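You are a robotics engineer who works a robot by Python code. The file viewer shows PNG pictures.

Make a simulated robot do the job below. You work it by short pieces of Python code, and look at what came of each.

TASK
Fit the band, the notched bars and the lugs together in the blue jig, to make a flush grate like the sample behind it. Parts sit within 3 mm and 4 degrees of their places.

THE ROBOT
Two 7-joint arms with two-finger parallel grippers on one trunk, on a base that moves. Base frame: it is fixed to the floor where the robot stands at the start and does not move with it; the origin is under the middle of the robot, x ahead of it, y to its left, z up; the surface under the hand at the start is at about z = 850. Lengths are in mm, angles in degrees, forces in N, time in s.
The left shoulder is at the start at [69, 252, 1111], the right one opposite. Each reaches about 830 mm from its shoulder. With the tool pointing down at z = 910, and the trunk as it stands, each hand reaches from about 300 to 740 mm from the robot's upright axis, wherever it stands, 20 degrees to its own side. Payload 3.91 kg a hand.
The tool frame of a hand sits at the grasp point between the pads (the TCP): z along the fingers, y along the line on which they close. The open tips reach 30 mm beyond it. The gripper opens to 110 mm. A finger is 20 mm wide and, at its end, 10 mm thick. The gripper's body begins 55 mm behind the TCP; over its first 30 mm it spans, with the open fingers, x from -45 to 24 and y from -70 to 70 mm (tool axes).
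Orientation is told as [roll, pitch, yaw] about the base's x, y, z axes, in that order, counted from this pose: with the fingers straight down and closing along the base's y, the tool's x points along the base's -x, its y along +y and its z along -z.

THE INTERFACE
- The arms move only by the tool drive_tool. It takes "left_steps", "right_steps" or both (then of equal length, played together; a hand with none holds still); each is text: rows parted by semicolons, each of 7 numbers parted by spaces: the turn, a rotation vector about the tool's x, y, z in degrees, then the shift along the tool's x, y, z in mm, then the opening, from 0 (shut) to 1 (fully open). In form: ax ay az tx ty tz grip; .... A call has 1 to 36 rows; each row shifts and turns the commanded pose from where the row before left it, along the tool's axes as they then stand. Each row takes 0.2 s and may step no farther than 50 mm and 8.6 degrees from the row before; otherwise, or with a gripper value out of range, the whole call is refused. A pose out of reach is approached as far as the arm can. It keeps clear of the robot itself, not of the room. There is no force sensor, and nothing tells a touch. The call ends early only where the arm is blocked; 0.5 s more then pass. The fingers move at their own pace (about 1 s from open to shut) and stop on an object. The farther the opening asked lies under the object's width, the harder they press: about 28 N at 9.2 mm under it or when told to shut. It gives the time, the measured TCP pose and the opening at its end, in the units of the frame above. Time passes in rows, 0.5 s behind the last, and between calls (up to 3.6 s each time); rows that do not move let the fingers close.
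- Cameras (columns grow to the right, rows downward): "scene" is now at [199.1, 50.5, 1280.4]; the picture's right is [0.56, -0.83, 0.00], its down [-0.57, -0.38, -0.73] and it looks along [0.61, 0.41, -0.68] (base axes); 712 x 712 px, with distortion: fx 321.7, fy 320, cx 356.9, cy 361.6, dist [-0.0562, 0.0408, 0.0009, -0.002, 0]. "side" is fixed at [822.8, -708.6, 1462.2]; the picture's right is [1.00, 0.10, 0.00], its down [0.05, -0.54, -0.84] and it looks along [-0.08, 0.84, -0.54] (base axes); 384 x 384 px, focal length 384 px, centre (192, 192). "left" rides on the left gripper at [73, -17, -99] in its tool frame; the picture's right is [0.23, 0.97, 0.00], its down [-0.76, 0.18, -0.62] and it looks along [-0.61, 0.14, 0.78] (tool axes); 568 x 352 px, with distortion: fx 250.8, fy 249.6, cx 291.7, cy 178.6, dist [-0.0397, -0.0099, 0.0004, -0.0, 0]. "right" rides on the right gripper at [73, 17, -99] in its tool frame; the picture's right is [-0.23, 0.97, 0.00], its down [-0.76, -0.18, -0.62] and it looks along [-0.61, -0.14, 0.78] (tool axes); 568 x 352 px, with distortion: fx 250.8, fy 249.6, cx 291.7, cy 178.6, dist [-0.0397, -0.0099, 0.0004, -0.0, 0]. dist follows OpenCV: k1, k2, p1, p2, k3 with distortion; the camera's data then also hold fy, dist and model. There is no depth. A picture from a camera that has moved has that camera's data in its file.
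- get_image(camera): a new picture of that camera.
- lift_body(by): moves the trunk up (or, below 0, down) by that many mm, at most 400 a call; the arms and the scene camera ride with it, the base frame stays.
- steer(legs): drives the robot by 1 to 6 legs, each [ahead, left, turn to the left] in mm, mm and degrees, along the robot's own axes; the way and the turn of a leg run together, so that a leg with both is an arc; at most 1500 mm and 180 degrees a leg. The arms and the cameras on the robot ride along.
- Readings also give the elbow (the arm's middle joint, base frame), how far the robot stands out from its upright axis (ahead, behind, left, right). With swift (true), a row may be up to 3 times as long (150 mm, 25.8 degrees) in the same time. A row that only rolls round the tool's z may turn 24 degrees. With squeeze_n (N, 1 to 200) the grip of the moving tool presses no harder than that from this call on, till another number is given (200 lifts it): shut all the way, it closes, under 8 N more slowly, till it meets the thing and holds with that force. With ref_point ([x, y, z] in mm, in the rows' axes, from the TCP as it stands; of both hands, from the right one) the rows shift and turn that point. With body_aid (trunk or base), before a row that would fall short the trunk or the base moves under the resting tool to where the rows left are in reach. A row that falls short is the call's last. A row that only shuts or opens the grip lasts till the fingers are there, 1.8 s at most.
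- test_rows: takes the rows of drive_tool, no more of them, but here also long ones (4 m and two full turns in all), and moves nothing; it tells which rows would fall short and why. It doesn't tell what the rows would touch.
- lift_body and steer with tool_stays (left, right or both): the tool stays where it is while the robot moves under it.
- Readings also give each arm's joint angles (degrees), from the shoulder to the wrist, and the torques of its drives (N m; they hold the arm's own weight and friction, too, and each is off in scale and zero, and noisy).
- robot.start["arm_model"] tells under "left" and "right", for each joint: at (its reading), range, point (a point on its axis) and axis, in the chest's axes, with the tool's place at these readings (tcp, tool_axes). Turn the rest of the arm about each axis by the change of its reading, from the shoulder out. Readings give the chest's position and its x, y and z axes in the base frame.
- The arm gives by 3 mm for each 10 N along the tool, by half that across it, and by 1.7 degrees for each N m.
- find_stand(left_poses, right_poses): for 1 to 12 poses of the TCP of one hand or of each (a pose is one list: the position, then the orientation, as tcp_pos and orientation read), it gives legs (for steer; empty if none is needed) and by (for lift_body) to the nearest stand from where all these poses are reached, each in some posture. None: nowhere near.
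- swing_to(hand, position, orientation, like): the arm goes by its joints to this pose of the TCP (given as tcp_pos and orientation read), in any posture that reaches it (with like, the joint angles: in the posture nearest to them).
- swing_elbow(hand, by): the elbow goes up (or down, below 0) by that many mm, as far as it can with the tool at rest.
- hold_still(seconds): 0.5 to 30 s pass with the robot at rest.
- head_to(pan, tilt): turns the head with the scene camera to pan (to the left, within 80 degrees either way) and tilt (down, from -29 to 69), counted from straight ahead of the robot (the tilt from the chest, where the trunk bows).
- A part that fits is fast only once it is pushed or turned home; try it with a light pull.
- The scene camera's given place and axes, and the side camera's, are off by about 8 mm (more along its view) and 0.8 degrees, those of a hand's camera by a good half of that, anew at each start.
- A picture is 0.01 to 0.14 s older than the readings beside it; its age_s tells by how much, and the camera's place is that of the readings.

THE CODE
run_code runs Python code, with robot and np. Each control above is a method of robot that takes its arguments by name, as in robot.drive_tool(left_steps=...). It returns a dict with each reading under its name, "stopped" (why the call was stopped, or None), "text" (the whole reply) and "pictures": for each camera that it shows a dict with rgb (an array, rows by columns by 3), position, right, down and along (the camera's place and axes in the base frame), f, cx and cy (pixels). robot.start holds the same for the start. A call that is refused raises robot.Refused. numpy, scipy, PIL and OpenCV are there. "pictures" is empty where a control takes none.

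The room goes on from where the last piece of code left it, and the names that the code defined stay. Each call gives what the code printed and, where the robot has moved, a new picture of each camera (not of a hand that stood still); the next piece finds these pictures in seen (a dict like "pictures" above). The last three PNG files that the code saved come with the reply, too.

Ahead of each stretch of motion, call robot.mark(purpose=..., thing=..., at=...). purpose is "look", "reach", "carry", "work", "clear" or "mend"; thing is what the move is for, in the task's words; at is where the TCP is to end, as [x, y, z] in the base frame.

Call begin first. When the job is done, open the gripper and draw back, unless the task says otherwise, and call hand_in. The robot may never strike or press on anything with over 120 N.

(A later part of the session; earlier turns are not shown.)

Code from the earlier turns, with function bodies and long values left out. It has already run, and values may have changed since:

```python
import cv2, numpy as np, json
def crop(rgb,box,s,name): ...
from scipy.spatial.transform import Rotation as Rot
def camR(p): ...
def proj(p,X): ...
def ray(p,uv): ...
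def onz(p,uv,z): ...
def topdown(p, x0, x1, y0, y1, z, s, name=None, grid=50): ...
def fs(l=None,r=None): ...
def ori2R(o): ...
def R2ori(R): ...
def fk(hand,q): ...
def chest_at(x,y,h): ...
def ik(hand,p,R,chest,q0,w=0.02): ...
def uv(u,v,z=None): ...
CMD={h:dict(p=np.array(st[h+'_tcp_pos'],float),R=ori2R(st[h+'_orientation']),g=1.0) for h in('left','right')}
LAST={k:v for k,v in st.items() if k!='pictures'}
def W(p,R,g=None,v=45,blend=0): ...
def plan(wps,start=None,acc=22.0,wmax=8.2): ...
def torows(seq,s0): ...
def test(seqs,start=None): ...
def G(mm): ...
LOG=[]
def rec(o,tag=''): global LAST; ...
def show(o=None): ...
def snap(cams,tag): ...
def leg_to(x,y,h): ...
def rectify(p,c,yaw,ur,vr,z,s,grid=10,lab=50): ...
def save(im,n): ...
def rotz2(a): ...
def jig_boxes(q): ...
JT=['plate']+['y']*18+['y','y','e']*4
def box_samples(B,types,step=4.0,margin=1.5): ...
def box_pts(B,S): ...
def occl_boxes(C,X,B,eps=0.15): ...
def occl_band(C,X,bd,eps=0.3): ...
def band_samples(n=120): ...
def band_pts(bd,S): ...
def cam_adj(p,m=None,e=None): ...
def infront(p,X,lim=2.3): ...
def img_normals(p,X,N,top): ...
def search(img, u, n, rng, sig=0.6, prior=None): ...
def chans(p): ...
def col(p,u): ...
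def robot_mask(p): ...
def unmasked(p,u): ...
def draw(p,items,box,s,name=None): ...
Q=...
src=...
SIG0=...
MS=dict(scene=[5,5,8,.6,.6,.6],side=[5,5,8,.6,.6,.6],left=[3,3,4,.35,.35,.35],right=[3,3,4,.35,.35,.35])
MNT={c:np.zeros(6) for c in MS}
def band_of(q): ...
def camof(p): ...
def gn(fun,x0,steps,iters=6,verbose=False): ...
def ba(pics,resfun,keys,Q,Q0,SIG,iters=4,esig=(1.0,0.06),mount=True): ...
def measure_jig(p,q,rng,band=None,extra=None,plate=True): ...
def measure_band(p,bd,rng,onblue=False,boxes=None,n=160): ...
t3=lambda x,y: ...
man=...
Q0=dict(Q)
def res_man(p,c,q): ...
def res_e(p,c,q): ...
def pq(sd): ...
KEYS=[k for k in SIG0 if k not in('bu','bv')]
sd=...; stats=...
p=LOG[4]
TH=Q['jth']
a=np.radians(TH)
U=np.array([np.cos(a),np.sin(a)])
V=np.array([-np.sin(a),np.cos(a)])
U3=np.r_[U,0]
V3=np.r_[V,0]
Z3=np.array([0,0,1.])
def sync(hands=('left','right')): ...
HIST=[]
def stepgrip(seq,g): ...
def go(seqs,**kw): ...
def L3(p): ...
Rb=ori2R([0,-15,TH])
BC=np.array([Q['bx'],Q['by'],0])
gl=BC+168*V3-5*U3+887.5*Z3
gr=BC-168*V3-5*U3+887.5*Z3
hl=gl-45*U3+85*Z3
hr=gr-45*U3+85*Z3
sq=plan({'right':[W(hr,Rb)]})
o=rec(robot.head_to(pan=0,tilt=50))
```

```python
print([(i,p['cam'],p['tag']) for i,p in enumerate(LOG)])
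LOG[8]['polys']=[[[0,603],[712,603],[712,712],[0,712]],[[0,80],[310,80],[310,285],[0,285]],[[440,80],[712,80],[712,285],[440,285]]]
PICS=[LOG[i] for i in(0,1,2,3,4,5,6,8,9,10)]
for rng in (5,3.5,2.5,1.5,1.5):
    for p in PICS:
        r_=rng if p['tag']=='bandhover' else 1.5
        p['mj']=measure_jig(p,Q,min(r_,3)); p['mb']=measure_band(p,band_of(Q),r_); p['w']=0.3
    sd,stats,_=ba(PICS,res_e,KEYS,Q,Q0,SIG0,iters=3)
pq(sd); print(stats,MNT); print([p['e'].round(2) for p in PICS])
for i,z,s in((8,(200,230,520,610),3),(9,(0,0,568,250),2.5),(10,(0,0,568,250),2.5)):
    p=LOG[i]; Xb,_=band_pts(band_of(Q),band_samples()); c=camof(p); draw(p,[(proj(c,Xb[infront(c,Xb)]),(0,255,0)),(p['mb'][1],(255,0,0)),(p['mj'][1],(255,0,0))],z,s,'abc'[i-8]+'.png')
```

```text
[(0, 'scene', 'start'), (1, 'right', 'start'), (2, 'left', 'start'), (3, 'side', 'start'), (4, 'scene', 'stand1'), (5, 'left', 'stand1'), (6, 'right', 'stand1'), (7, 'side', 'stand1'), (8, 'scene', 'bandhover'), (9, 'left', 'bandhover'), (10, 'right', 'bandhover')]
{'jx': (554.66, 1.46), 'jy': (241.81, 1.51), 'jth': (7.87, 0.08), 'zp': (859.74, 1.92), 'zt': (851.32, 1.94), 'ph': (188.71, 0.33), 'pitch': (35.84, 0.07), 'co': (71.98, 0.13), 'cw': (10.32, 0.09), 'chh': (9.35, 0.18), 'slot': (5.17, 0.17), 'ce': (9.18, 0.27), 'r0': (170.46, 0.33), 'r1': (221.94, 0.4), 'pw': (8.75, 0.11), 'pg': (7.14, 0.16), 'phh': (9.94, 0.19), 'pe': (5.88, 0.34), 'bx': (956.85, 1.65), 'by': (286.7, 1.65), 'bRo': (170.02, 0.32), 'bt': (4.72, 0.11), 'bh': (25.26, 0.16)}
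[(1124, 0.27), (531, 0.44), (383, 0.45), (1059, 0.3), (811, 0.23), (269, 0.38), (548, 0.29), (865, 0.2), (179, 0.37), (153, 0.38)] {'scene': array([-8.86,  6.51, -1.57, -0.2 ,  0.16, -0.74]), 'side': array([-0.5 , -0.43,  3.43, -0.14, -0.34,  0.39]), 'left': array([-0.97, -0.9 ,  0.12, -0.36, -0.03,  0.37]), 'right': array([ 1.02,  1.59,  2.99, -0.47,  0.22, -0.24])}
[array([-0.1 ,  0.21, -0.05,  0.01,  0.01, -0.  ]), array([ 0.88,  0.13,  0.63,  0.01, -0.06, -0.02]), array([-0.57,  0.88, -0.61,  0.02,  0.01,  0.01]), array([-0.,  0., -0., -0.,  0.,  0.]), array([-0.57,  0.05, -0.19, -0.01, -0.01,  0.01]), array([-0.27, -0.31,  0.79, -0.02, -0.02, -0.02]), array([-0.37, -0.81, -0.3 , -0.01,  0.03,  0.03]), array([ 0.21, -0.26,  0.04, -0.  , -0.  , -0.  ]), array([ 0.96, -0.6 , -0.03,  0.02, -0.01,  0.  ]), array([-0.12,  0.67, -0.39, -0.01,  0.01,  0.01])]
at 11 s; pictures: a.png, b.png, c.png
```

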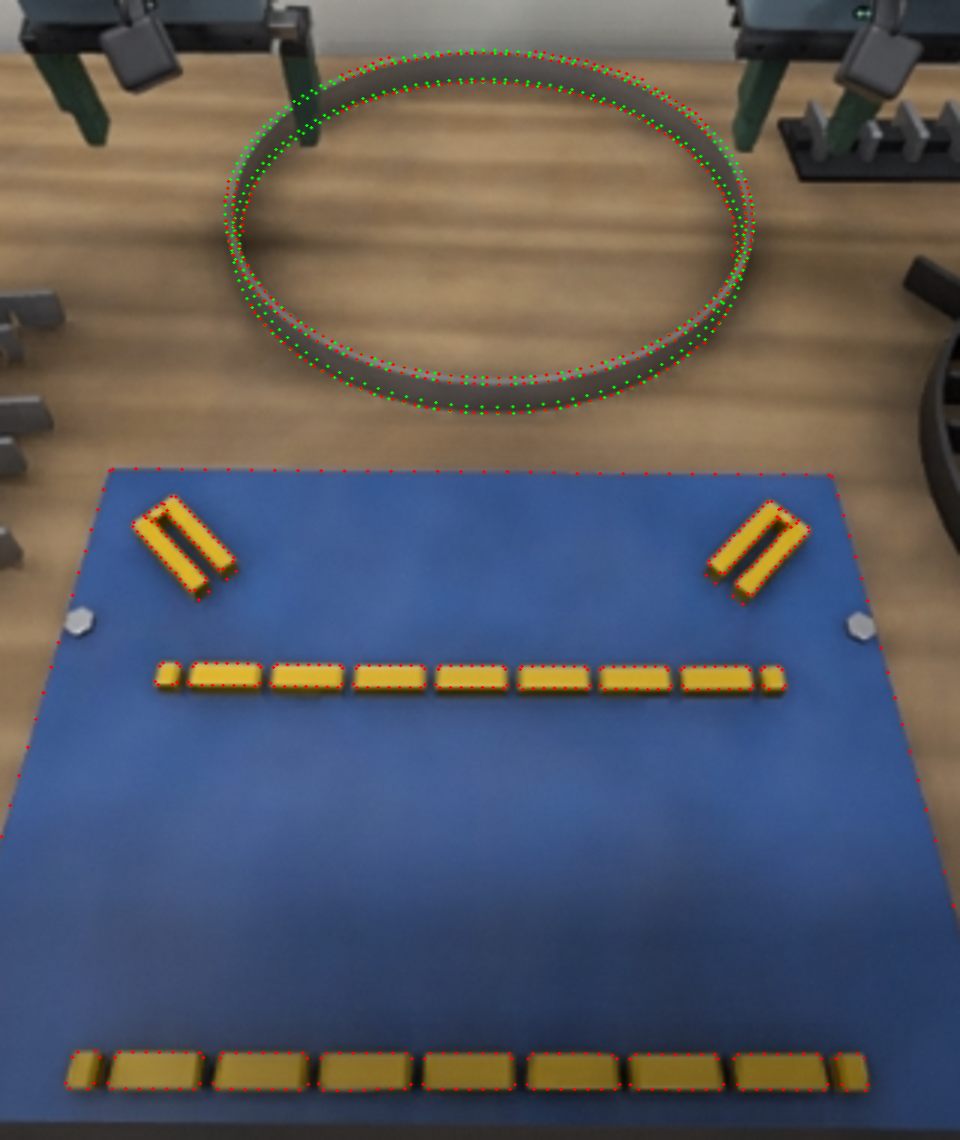

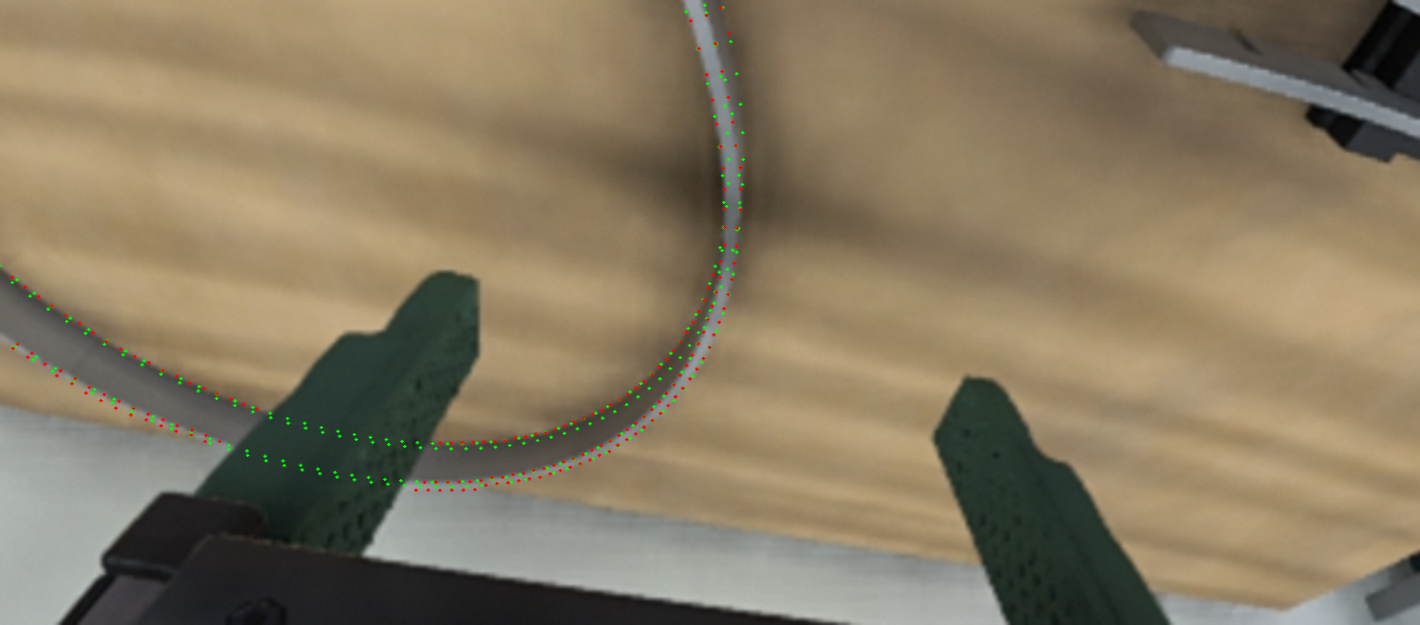

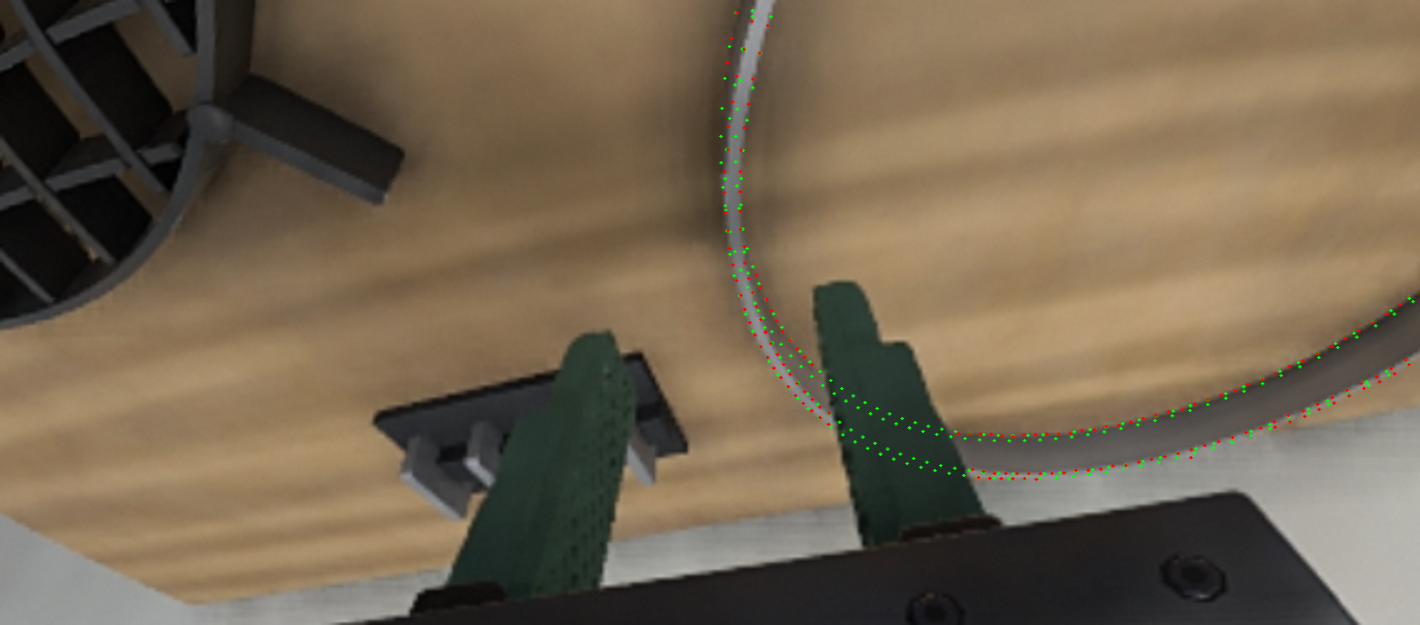

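```python
def hand_cam_tool(h):
    ps=[p for p in LOG if p['cam']==h]
    Rs=Rot.from_matrix([camR(p)@ori2R(p['read'][h+'_orientation']) for p in ps]).mean().as_matrix()
    pos=np.mean([ori2R(p['read'][h+'_orientation']).T@(p['position']-p['read'][h+'_tcp_pos']) for p in ps],0)
    print(h,pos,Rs.round(4).ravel())
    c={k:ps[0][k] for k in('f','fy','cx','cy','dist')}; c['position']=np.array([73,-17. if h=='left' else 17.,-99]); c['right'],c['down'],c['along']=Rs
    return c
CT={h:hand_cam_tool(h) for h in('left','right')}
def finger_pts(op):
    X=[]
    for s in(-1,1):
        for z in np.arange(-30,30.1,2):
            for x in(-10,10): X.append([x,s*op/2,z])
        for x in np.arange(-10,10.1,2): X.append([x,s*op/2,30])
        for y in np.arange(0,10.1,2): X.append([10,s*(op/2+y),30])
    return np.array(X,float)
for i,(k,op,z) in enumerate(((10,110.1,(130,90,450,240)),(6,110.1,(130,80,450,230)),(9,43.7,(180,90,400,240)))):
    p=LOG[k]; h=p['cam']; op=p['read'][h+'_opening']
    draw(p,[(proj(cam_adj(CT[h],MNT[h]),finger_pts(op)),(255,0,0))],(130,85,450,245),4.5,'abc'[i]+'.png')
```

```text
left [ 73.75 -16.44 -97.95] [ 0.23  0.97 -0.   -0.76  0.18 -0.62 -0.61  0.14  0.78]
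right [ 73.19  16.53 -98.17] [-0.23  0.97  0.   -0.76 -0.18 -0.62 -0.61 -0.14  0.78]
at 11 s; pictures: a.png, b.png, c.png
```

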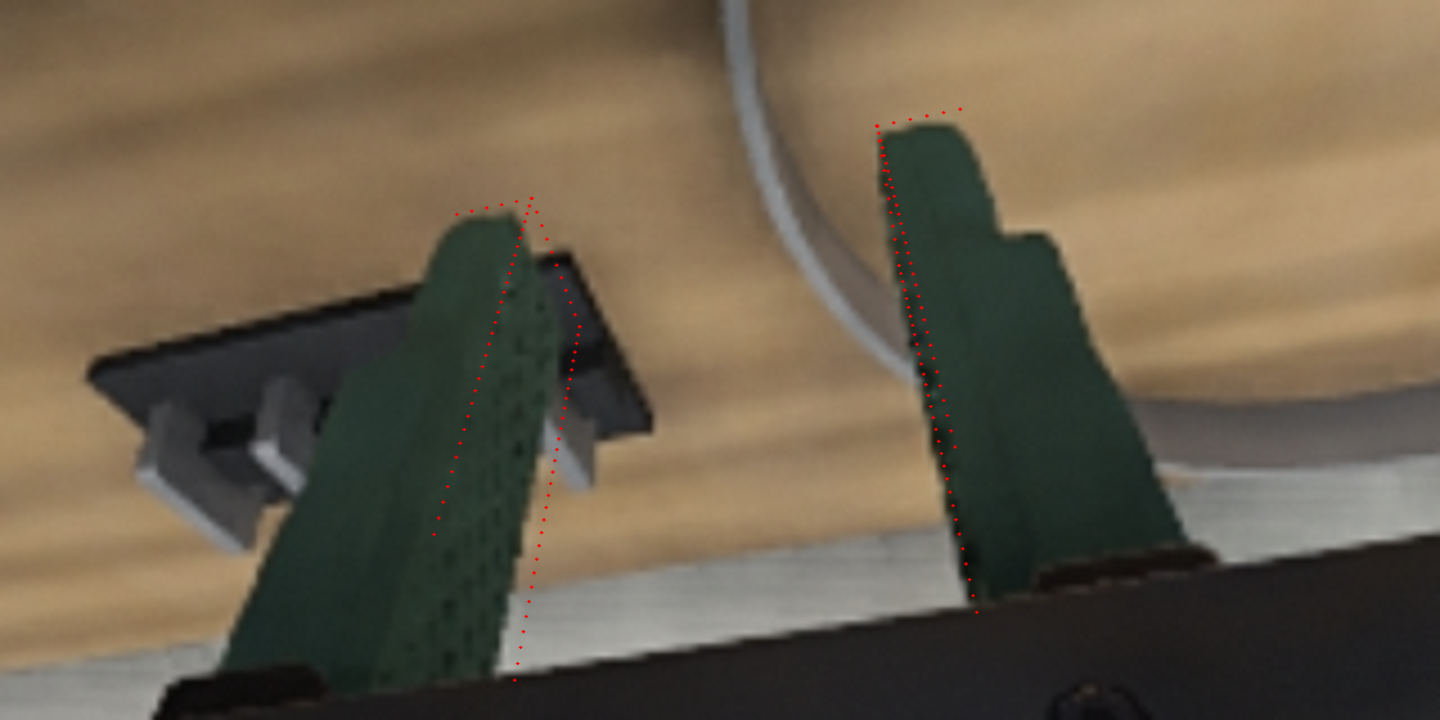

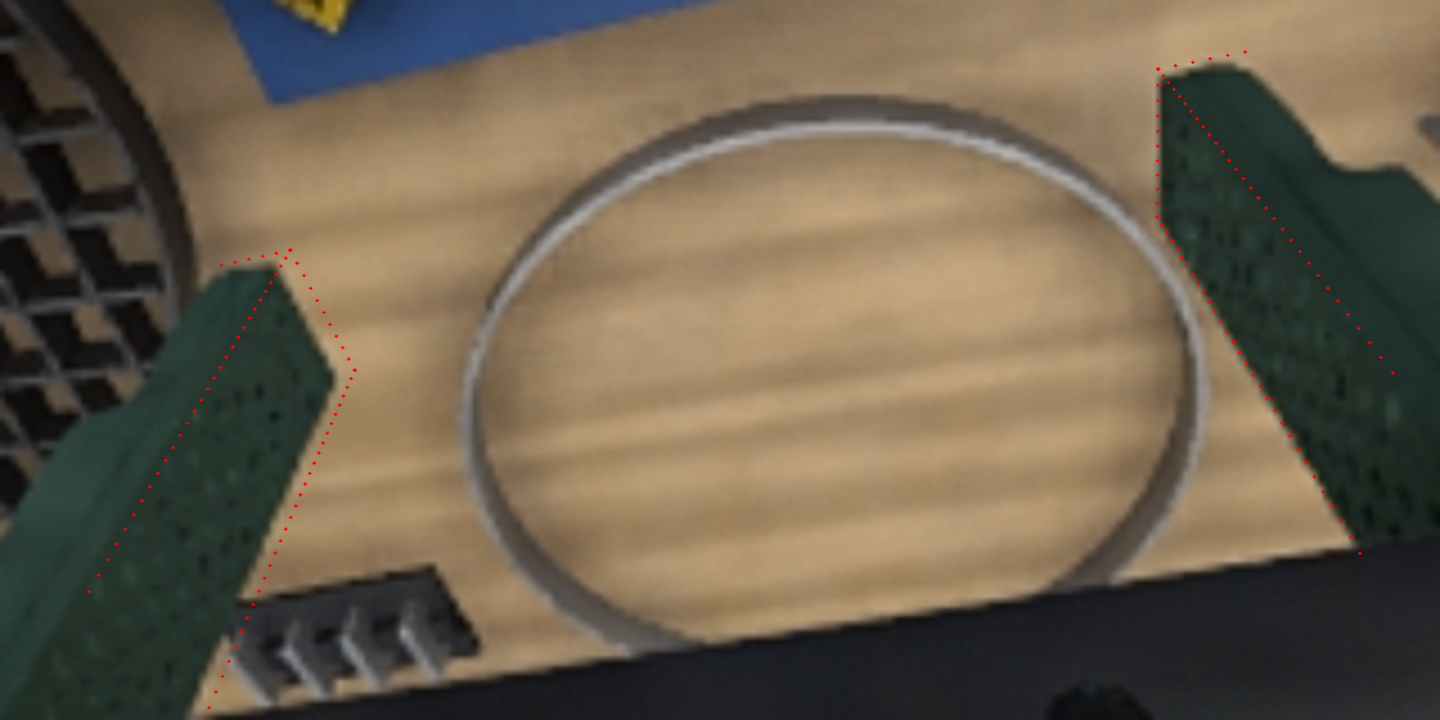

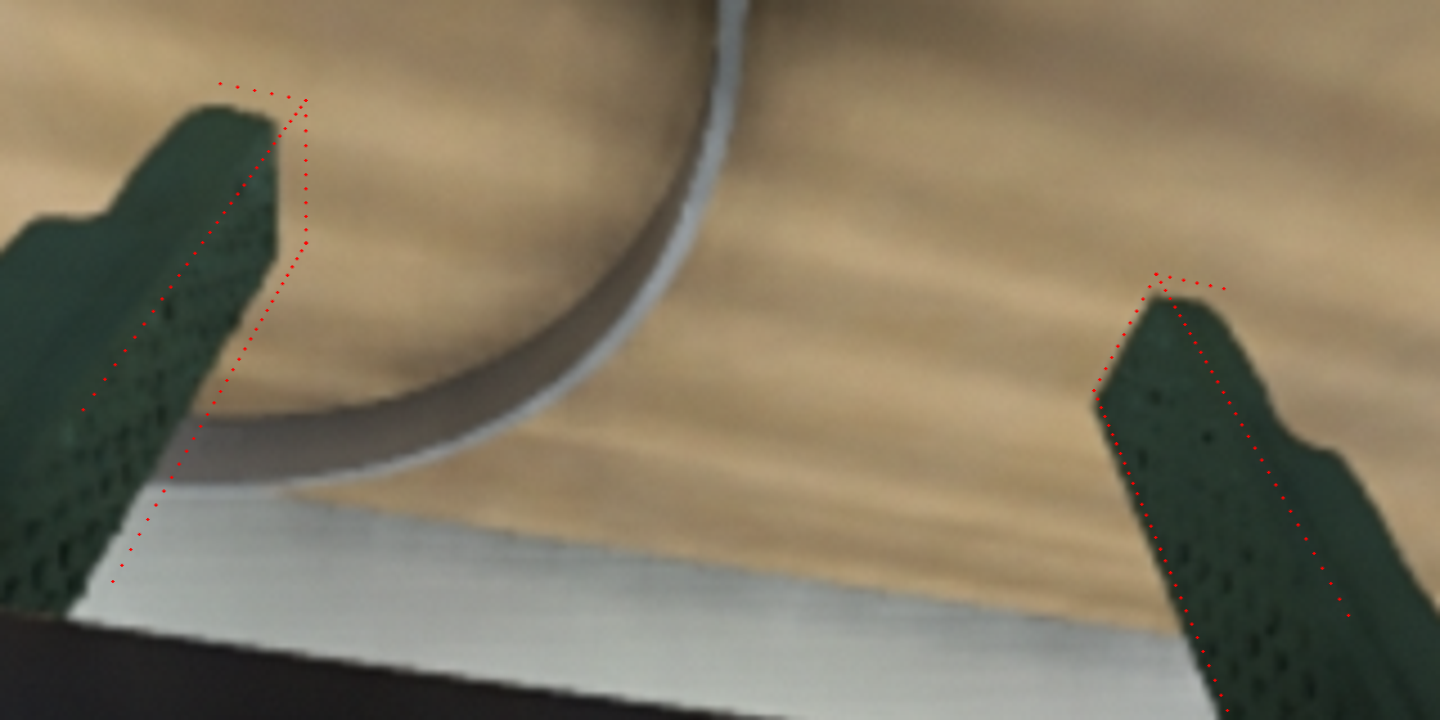

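```python
src=r'''
NOM={'left':np.array([73.3,-16.7,-98.7]),'right':np.array([73.3,16.7,-98.7])}
def tcp_est(p):
    h=p['cam']; r=p['read']; R1=ori2R(r[h+'_orientation']); R2=p['raw'][1].T@camR(CT[h])
    R=Rot.from_matrix([R1,R2]).mean().as_matrix()
    return 0.5*(np.array(r[h+'_tcp_pos'])+p['raw'][0]-R@NOM[h]),R
def fixcam(p):
    if p['cam'] in NOM and 'raw' not in p:
        p['raw']=(np.array(p['position']),camR(p)); t,R=tcp_est(p); p['tcp']=(t,R)
        p['position']=t+R@NOM[p['cam']]; p['right'],p['down'],p['along']=camR(CT[p['cam']])@R.T
        p['esig']=[0.7]*3+[0.06]*3
def tcp_of(p):
    # TCP pose that belongs to the adjusted camera
    c=camof(p); ct=cam_adj(CT[p['cam']],MNT[p['cam']]); R=camR(c).T@camR(ct)
    return c['position']-R@ct['position'],R
def fing_pts(q,S,op):
    # S: side, kind, t
    s=S[:,0]; y=s*(op/2+q['fd']); k=S[:,1]; t=S[:,2]
    X=np.where((k==0)[:,None],np.c_[t,y,0*t+q['ft']],np.where((k==1)[:,None],np.c_[0*t-q['fw'],y,t],np.c_[0*t+q['fw'],y+s*t,0*t+q['ft']]))
    T=np.where((k==0)[:,None],[1.,0,0],np.where((k==1)[:,None],[0,0,1.],[0,1.,0]))
    I=np.where((k==0)[:,None],[0,0,-1.],np.where((k==1)[:,None],[1.,0,0],[0,0,-1.]))
    return X,T,I
def measure_fing(p,q,rng):
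    h=p['cam']; op=p['read'][h+'_opening']; c=cam_adj(CT[h],MNT[h]); S=[]
    for s in(-1,1):
        if (s*op/2-c['position'][1])*s>12: S+=[[s,0,t] for t in np.arange(-7,7.1,2)]+[[s,1,t] for t in np.arange(-20,27,3)]
        S+=[[s,2,t] for t in(1.5,2.5,3.5,4.5)]
    S=np.array(S,float); X,T,I=fing_pts(q,S,op); u=proj(c,X); t=proj(c,X+.1*T)-u; t/=np.linalg.norm(t,axis=1,keepdims=True)
    n=np.c_[t[:,1],-t[:,0]]; n*=-np.sign(((proj(c,X+.1*I)-u)*n).sum(1))[:,None]
    off,sr=search(chans(p)['nY'],u,n,rng); e=u+off[:,None]*n; ci=col(p,e-2*n); good=(sr>14)&(ci[:,1]>ci[:,0])&(col(p,e+2.5*n).sum(1)>300)
    return S[good],e[good],n[good]
def ba(pics,resfun,keys,Q,Q0,SIG,iters=4,esig=(1.0,0.06),mount=True):
    cams=sorted({p['cam'] for p in pics}) if mount else []; nk=len(keys); nc=len(cams)
    x=np.r_[[Q[k] for k in keys],np.ravel([MNT[c] for c in cams]),np.ravel([p.get('e',np.zeros(6)) for p in pics])]
    xp=np.r_[[Q0[k] for k in keys],np.zeros(6*nc+6*len(pics))]
    sg=np.r_[[SIG[k] for k in keys],np.ravel([MS[c] for c in cams]),np.ravel([p.get('esig',[esig[0]]*3+[esig[1]]*3) for p in pics])]
    for it in range(iters):
        H=np.diag(1/sg**2); g=(x-xp)/sg**2; stats=[]
        for i,p in enumerate(pics):
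            mi=list(nk+6*cams.index(p['cam'])+np.arange(6)) if mount else []
            ei=list(nk+6*nc+6*i+np.arange(6)); used=set()
            class Spy(dict):
                def __getitem__(s,k): used.add(k); return dict.__getitem__(s,k)
            def f(xx,cl=dict):
                q=cl(Q); q.update(zip(keys,xx[:nk])); m=xx[mi] if mount else MNT[p['cam']]
                return resfun(p,cam_adj(p,m,xx[ei]),q,m)
            r=f(x,Spy); idx=[j for j,k in enumerate(keys) if k in used]+mi+ei
            if len(r)==0: stats.append((0,0)); continue
            J=np.zeros((len(r),len(idx)))
            for j,k in enumerate(idx):
                xx=x.copy(); xx[k]+=1e-3; J[:,j]=(f(xx)-r)/1e-3
            w=1/(1+(r/1.0)**2)*p.get('w',0.3)
            H[np.ix_(idx,idx)]+=J.T@(J*w[:,None]); g[idx]+=J.T@(r*w); stats.append((len(r),round(float(np.median(np.abs(r))),2)))
        x=x-np.linalg.solve(H,g)
    Q.update(zip(keys,map(float,x[:nk])))
    for j,c in enumerate(cams): MNT[c]=x[nk+6*j:nk+6*j+6]
    for i,p in enumerate(pics): p['e']=x[nk+6*nc+6*i:nk+6*nc+6*i+6]
    sd=np.sqrt(np.diag(np.linalg.inv(H)))
    return dict(zip(keys,sd[:nk])),stats,sd
def res_e(p,c,q,m):
    r=[]
    if 'mj' in p and len(p['mj'][0]):
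        S,e,n=p['mj']; r.append(((proj(c,box_pts(jig_boxes(q),S)[0])-e)*n).sum(1)/0.5)
    if 'mb' in p and len(p['mb'][0]):
        S,e,n=p['mb']; r.append(((proj(c,band_pts(p.get('bandf',band_of)(q),S)[0])-e)*n).sum(1)/0.6)
    if 'mf' in p and len(p['mf'][0]):
        S,e,n=p['mf']; h=p['cam']; r.append(((proj(cam_adj(CT[h],m),fing_pts(q,S,p['read'][h+'_opening'])[0])-e)*n).sum(1)/0.6)
    for f in p.get('extra',{}).values(): r.append(f(c,q,m))
    return np.concatenate(r) if r else np.zeros(0)
'''
open('lib3.py','w').write(src); exec(src)
for h in CT: CT[h]['position']=NOM[h]
for p in LOG: fixcam(p)
Q.update(fd=1.2,ft=30,fw=10); Q0.update(fd=1.0,ft=30,fw=10); SIG0.update(fd=1.5,ft=0.7,fw=0.4)
KEYS=[k for k in SIG0 if k not in('bu','bv')]
for rng in (5,3,2,1.5):
    for p in PICS:
        if p['cam'] in CT: p['mf']=measure_fing(p,Q,rng)
    sd,stats,sda=ba(PICS,res_e,KEYS,Q,Q0,SIG0,iters=3)
pq(sd); print(stats,MNT); print(sda[len(KEYS):len(KEYS)+24]); print([p['e'].round(2) for p in PICS])
for i,k in enumerate((10,6,9)):
    p=LOG[k]; h=p['cam']; op=p['read'][h+'_opening']
    draw(p,[(proj(cam_adj(CT[h],MNT[h]),fing_pts(Q,p['mf'][0],op)[0]),(255,0,0)),(p['mf'][1],(0,255,255))],(130,85,450,245),4.5,'abc'[i]+'.png')
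for k in (9,10): print(tcp_of(LOG[k])[0]-CMD[LOG[k]['cam']]['p'])
```

```text
{'jx': (554.32, 0.61), 'jy': (243.26, 0.38), 'jth': (7.85, 0.05), 'zp': (858.51, 1.09), 'zt': (850.02, 1.12), 'ph': (188.8, 0.25), 'pitch': (35.86, 0.06), 'co': (72.02, 0.1), 'cw': (10.33, 0.09), 'chh': (9.36, 0.18), 'slot': (5.18, 0.17), 'ce': (9.17, 0.27), 'r0': (170.57, 0.27), 'r1': (222.08, 0.32), 'pw': (8.76, 0.11), 'pg': (7.15, 0.16), 'phh': (9.91, 0.19), 'pe': (5.9, 0.35), 'bx': (956.68, 0.92), 'by': (288.05, 0.44), 'bRo': (170.06, 0.26), 'bt': (4.72, 0.11), 'bh': (25.28, 0.16), 'fd': (0.95, 0.3), 'ft': (29.81, 0.65), 'fw': (9.73, 0.11)}
[(1124, 0.26), (573, 0.4), (410, 0.43), (1059, 0.3), (811, 0.23), (303, 0.38), (601, 0.28), (865, 0.2), (231, 0.33), (174, 0.38)] {'scene': array([-10.24,   6.93,  -0.64,  -0.21,   0.17,  -0.72]), 'side': array([-0.72, -0.19,  4.83, -0.15, -0.33,  0.41]), 'left': array([ 0.5 , -2.97,  1.4 , -0.45, -0.03,  0.36]), 'right': array([ 2.48,  0.94,  3.78, -0.41,  0.2 , -0.22])}
[0.22 0.47 0.88 0.08 0.08 0.06 0.2  0.47 0.89 0.08 0.07 0.06 0.81 0.89 1.08 0.05 0.06 0.06 2.01 1.57 1.53 0.07 0.1  0.05]
[array([-0.16,  0.27, -0.03,  0.01,  0.  , -0.  ]), array([ 0.28,  0.09, -0.09, -0.02, -0.04, -0.01]), array([-0.12,  0.23,  0.03, -0.01,  0.01,  0.  ]), array([-0.,  0., -0., -0.,  0.,  0.]), array([-0.23,  0.21, -0.21, -0.01, -0.01,  0.01]), array([ 0.08,  0.16,  0.34, -0.01, -0.02,  0.  ]), array([-0.29, -0.42, -0.29, -0.01,  0.04,  0.03]), array([-0.15, -0.24,  0.06, -0.  ,  0.  , -0.  ]), array([ 0.53, -0.15,  0.17,  0.02, -0.01,  0.01]), array([-0.18, -0.06, -0.08, -0.01,  0.  ,  0.  ])]
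[ 0.31 -0.18 -0.3 ]
[ 0.21  0.02 -0.4 ]
at 11 s; pictures: a.png, b.png, c.png
```

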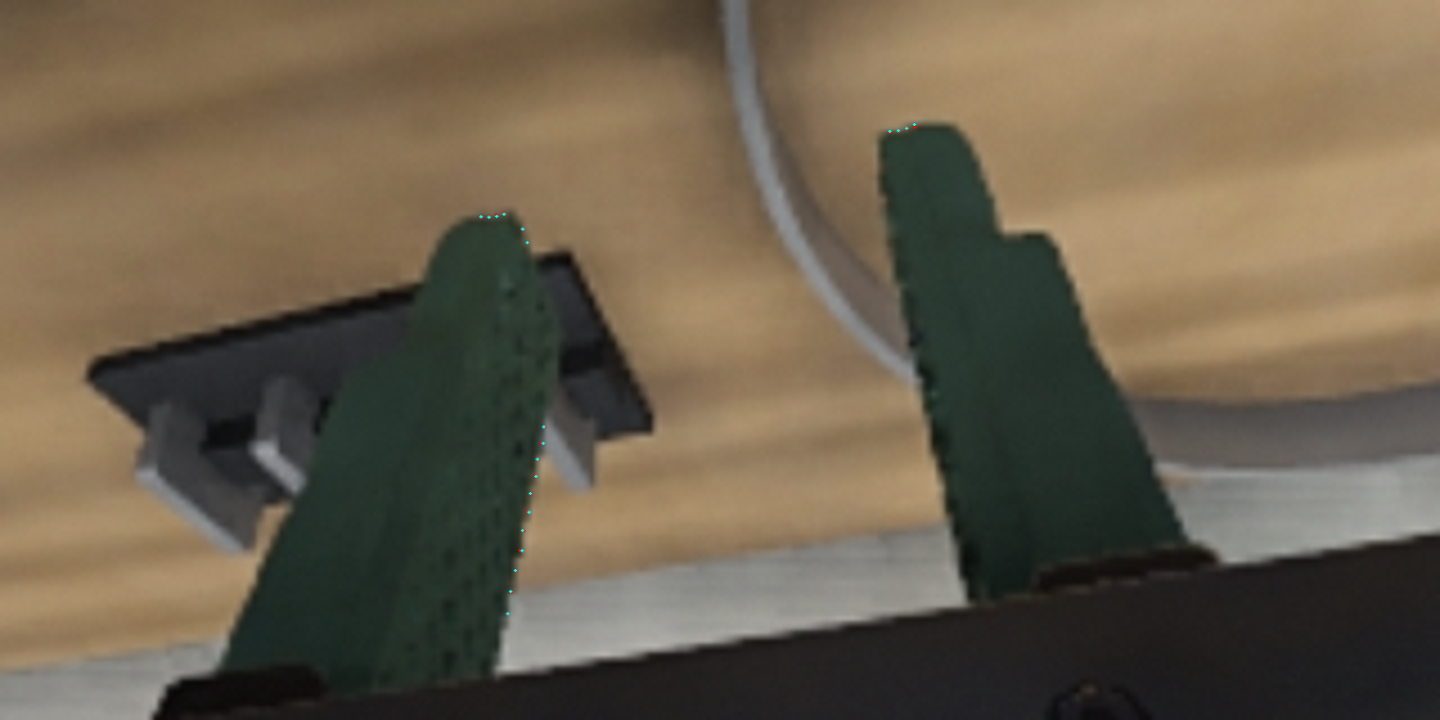

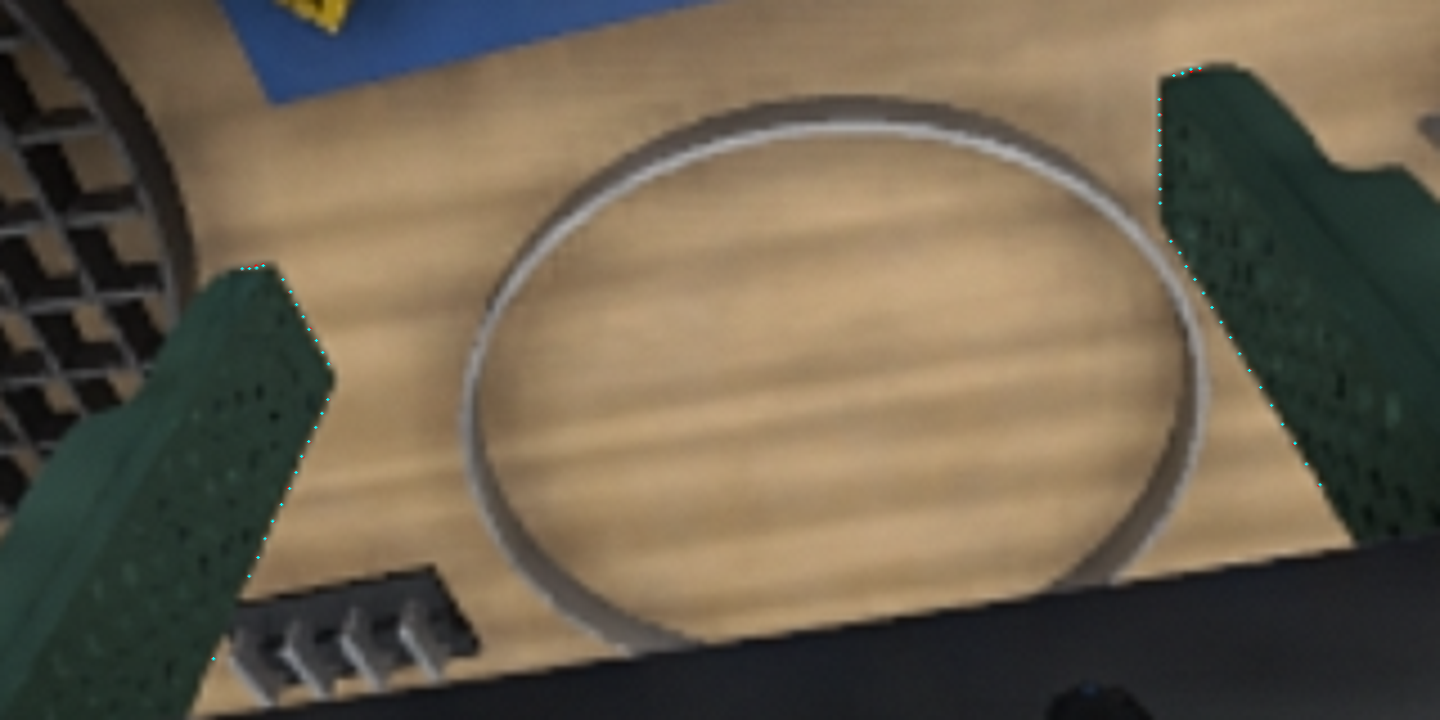

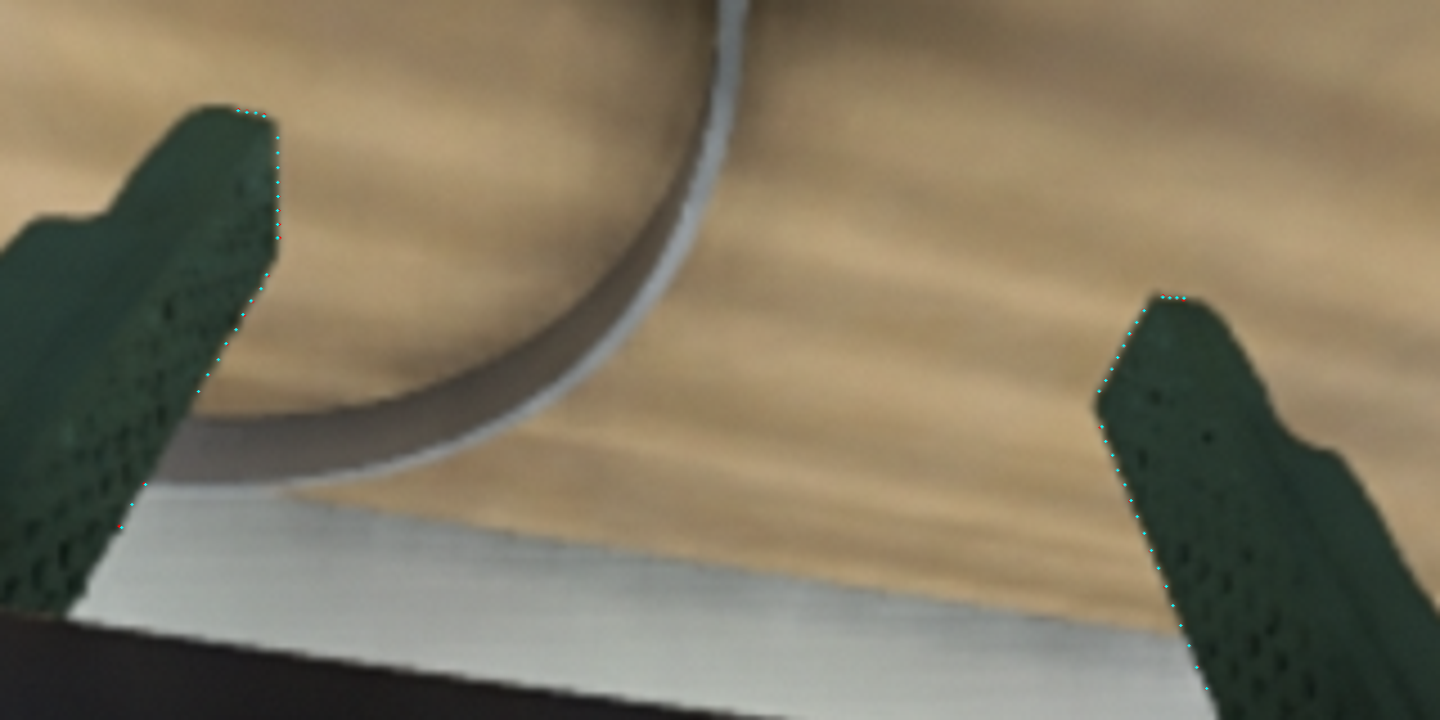

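```python
TH=Q['jth']; a=np.radians(TH); U=np.array([np.cos(a),np.sin(a)]); V=np.array([-np.sin(a),np.cos(a)]); U3=np.r_[U,0]; V3=np.r_[V,0]
BC=np.array([Q['bx'],Q['by'],0]); Rm=Q['bRo']-Q['bt']/2
gl=BC+(Rm-0.1)*V3-5*U3+887.5*Z3; gr=BC-(Rm-0.1)*V3-5*U3+887.5*Z3
sq=plan({h:[W(g+38*Z3,Rb,v=35,blend=15),W(g,Rb,v=20)] for h,g in(('left',gl),('right',gr))})
for h in sq: sq[h]=stepgrip(sq[h],G(44))
test(sq)
robot.mark(purpose='reach',thing='band',at=L3(gl))
o=go(sq)
S3=snap(['left','right'],'bandastride')
for i,h in enumerate(('left','right')):
    p=S3[h]; fixcam(p); c=camof(p); Xb,_=band_pts(band_of(Q),band_samples(240)); draw(p,[(proj(c,Xb[infront(c,Xb)]),(255,0,0))],(100,0,480,240),3,'ab'[i]+'.png')
```

```text
test: 6 rows: every row is in reach
left 6 rows t= 12.2 cmd [928.8 453.4 887.5] read-cmd [-0.2  0.2  0.2] [-0.1  -0.01  0.11] open 43.8 q [113.1, 18.7, -86.3, 56.4, 75.1, -76.8, 39.2]
right 6 rows t= 12.2 cmd [974.6 121.3 887.5] read-cmd [ 0.2  1.2 -2.3] [ 0.08  0.11 -0.04] open 43.7 q [114.8, 18.4, -90.4, 55.5, 78.6, -74.6, 38.4]
at 12 s; pictures: scene, right, left, side, a.png, b.png
```

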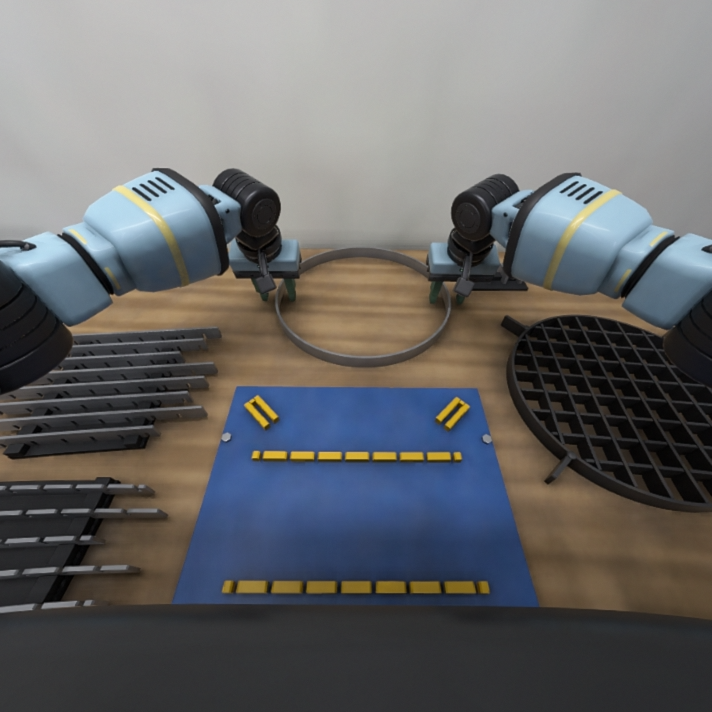

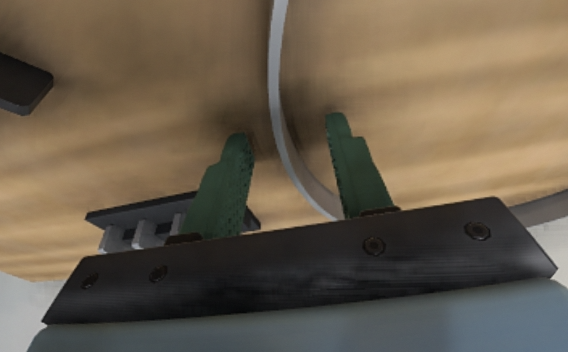

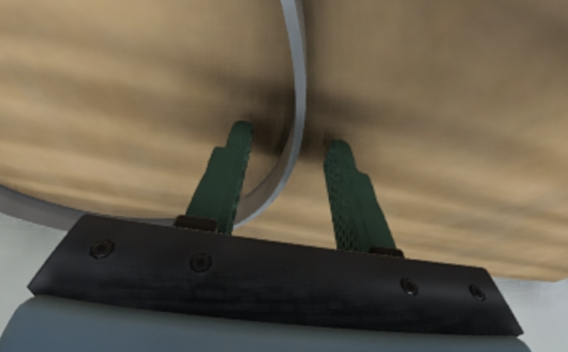

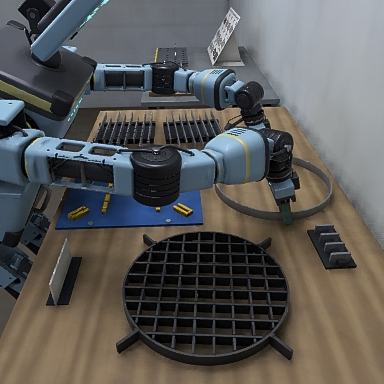

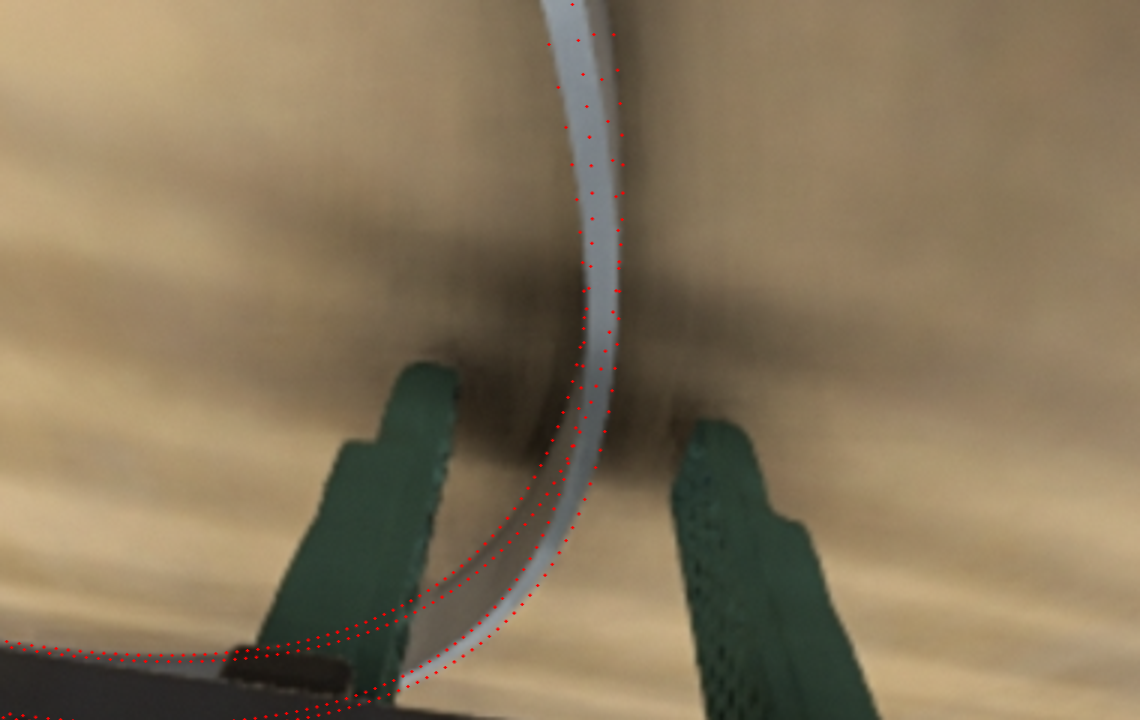

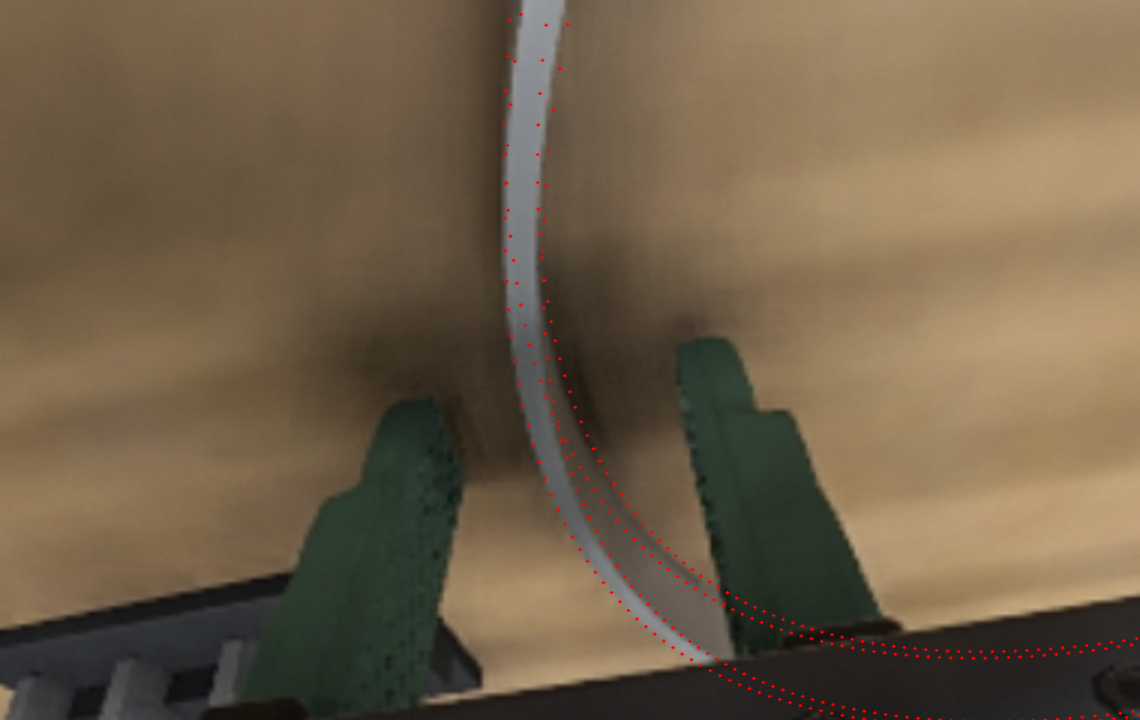

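```python
PICS+=[S3['left'],S3['right']]
def hold(hands,g,n=1): return {h:[(CMD[h]['p'].copy(),CMD[h]['R'].copy(),g)]*n for h in hands}
both=('left','right')
o=go(hold(both,0.0,1))
print(o['left_joint torques'],o['right_joint torques'])
JC=np.array([Q['jx'],Q['jy'],0])
robot.mark(purpose='carry',thing='band',at=L3(JC+Rm*V3-5*U3+896*Z3))
sq=plan({h:[W(CMD[h]['p']+48*Z3,Rb,v=20,blend=20),W(CMD[h]['p']+48*Z3-200*U3,Rb,v=35)] for h in both},acc=10)
test(sq); o=go(sq); print(o['left_joint torques'],o['right_joint torques'])
S4=snap(['scene','left','right','side'],'bandcarry')
```

```text
left 1 rows t= 13.0 cmd [928.8 453.4 887.5] read-cmd [ 0.7  0.7 -0.3] [-0.01  0.1   0.24] open 4.4 q [113.0, 18.7, -86.3, 56.3, 75.0, -76.8, 39.3]
right 1 rows t= 13.0 cmd [974.6 121.3 887.5] read-cmd [-0.1  2.1 -1.1] [-0.11  0.09 -0.29] open 4.4 q [114.8, 18.5, -90.4, 55.5, 78.5, -74.7, 38.5]
[21.52, -1.61, 6.11, 0.82, 0.15, 0.25, 0.07] [25.96, -2.73, 5.42, 2.31, 0.43, 0.52, -0.1]
test: 11 rows: every row is in reach
left 11 rows t= 15.7 cmd [730.7 426.1 935.5] read-cmd [ 0.1 -0.2 -1.4] [0.08 0.11 0.26] open 4.2 q [118.6, 41.7, -87.9, 115.3, 76.1, -87.8, 74.2]
right 11 rows t= 15.7 cmd [776.5  94.  935.5] read-cmd [ 1.2 -0.6 -2.1] [-0.12  0.19 -0.29] open 4.4 q [122.4, 42.3, -92.8, 115.1, 77.8, -84.2, 73.4]
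[17.35, -0.67, 10.08, -0.24, -0.37, 0.61, 0.03] [21.6, -2.32, 8.96, 0.23, -0.14, 0.55, -0.27]
at 16 s; pictures: scene, right, left, side
```

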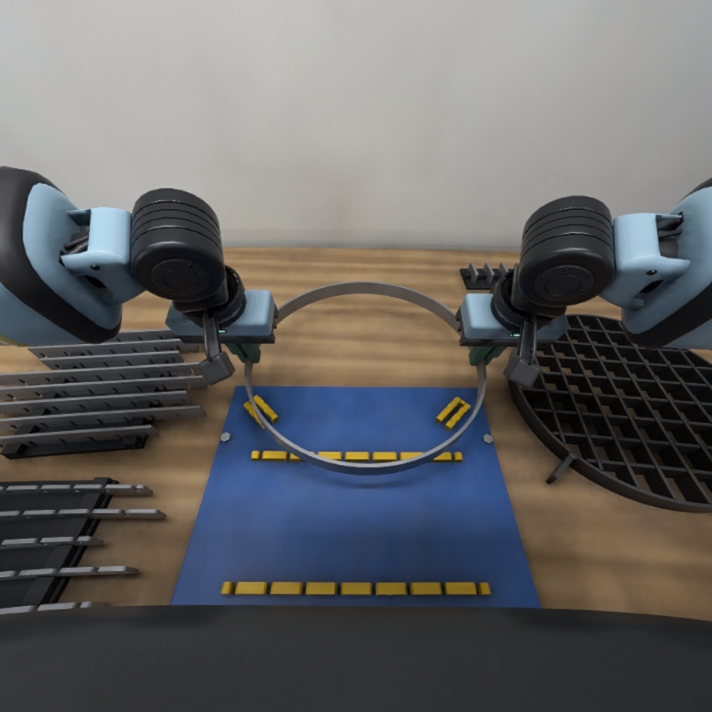

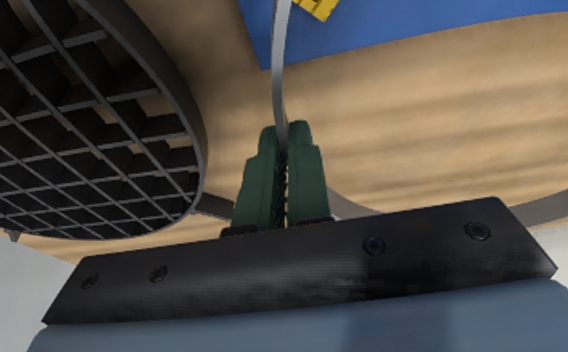

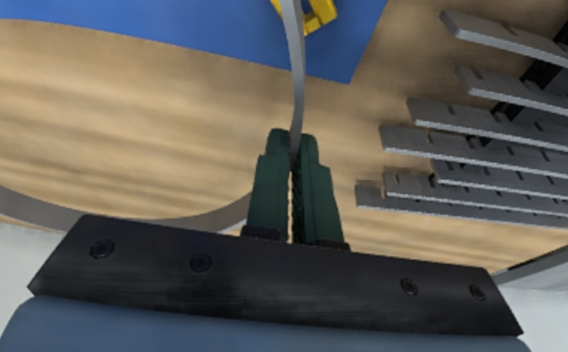

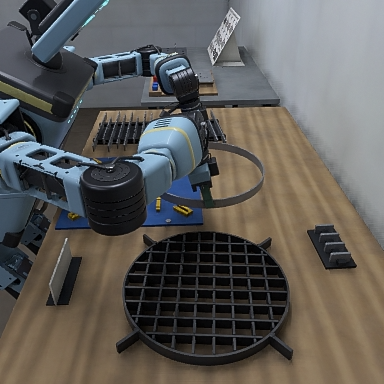

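```python
for p in LOG: fixcam(p)
ims=[rectify(camof(LOG[i]),(0,0),TH,(370,900),(360,760),880,1.7) for i in(0,2,4,5)]
save(np.hstack(ims[:2]),'a.png'); save(np.hstack(ims[2:]),'b.png'); print(JC@U3,JC@V3)
```

```text
582.3452456748117 165.28602228898495
at 16 s; pictures: a.png, b.png
```

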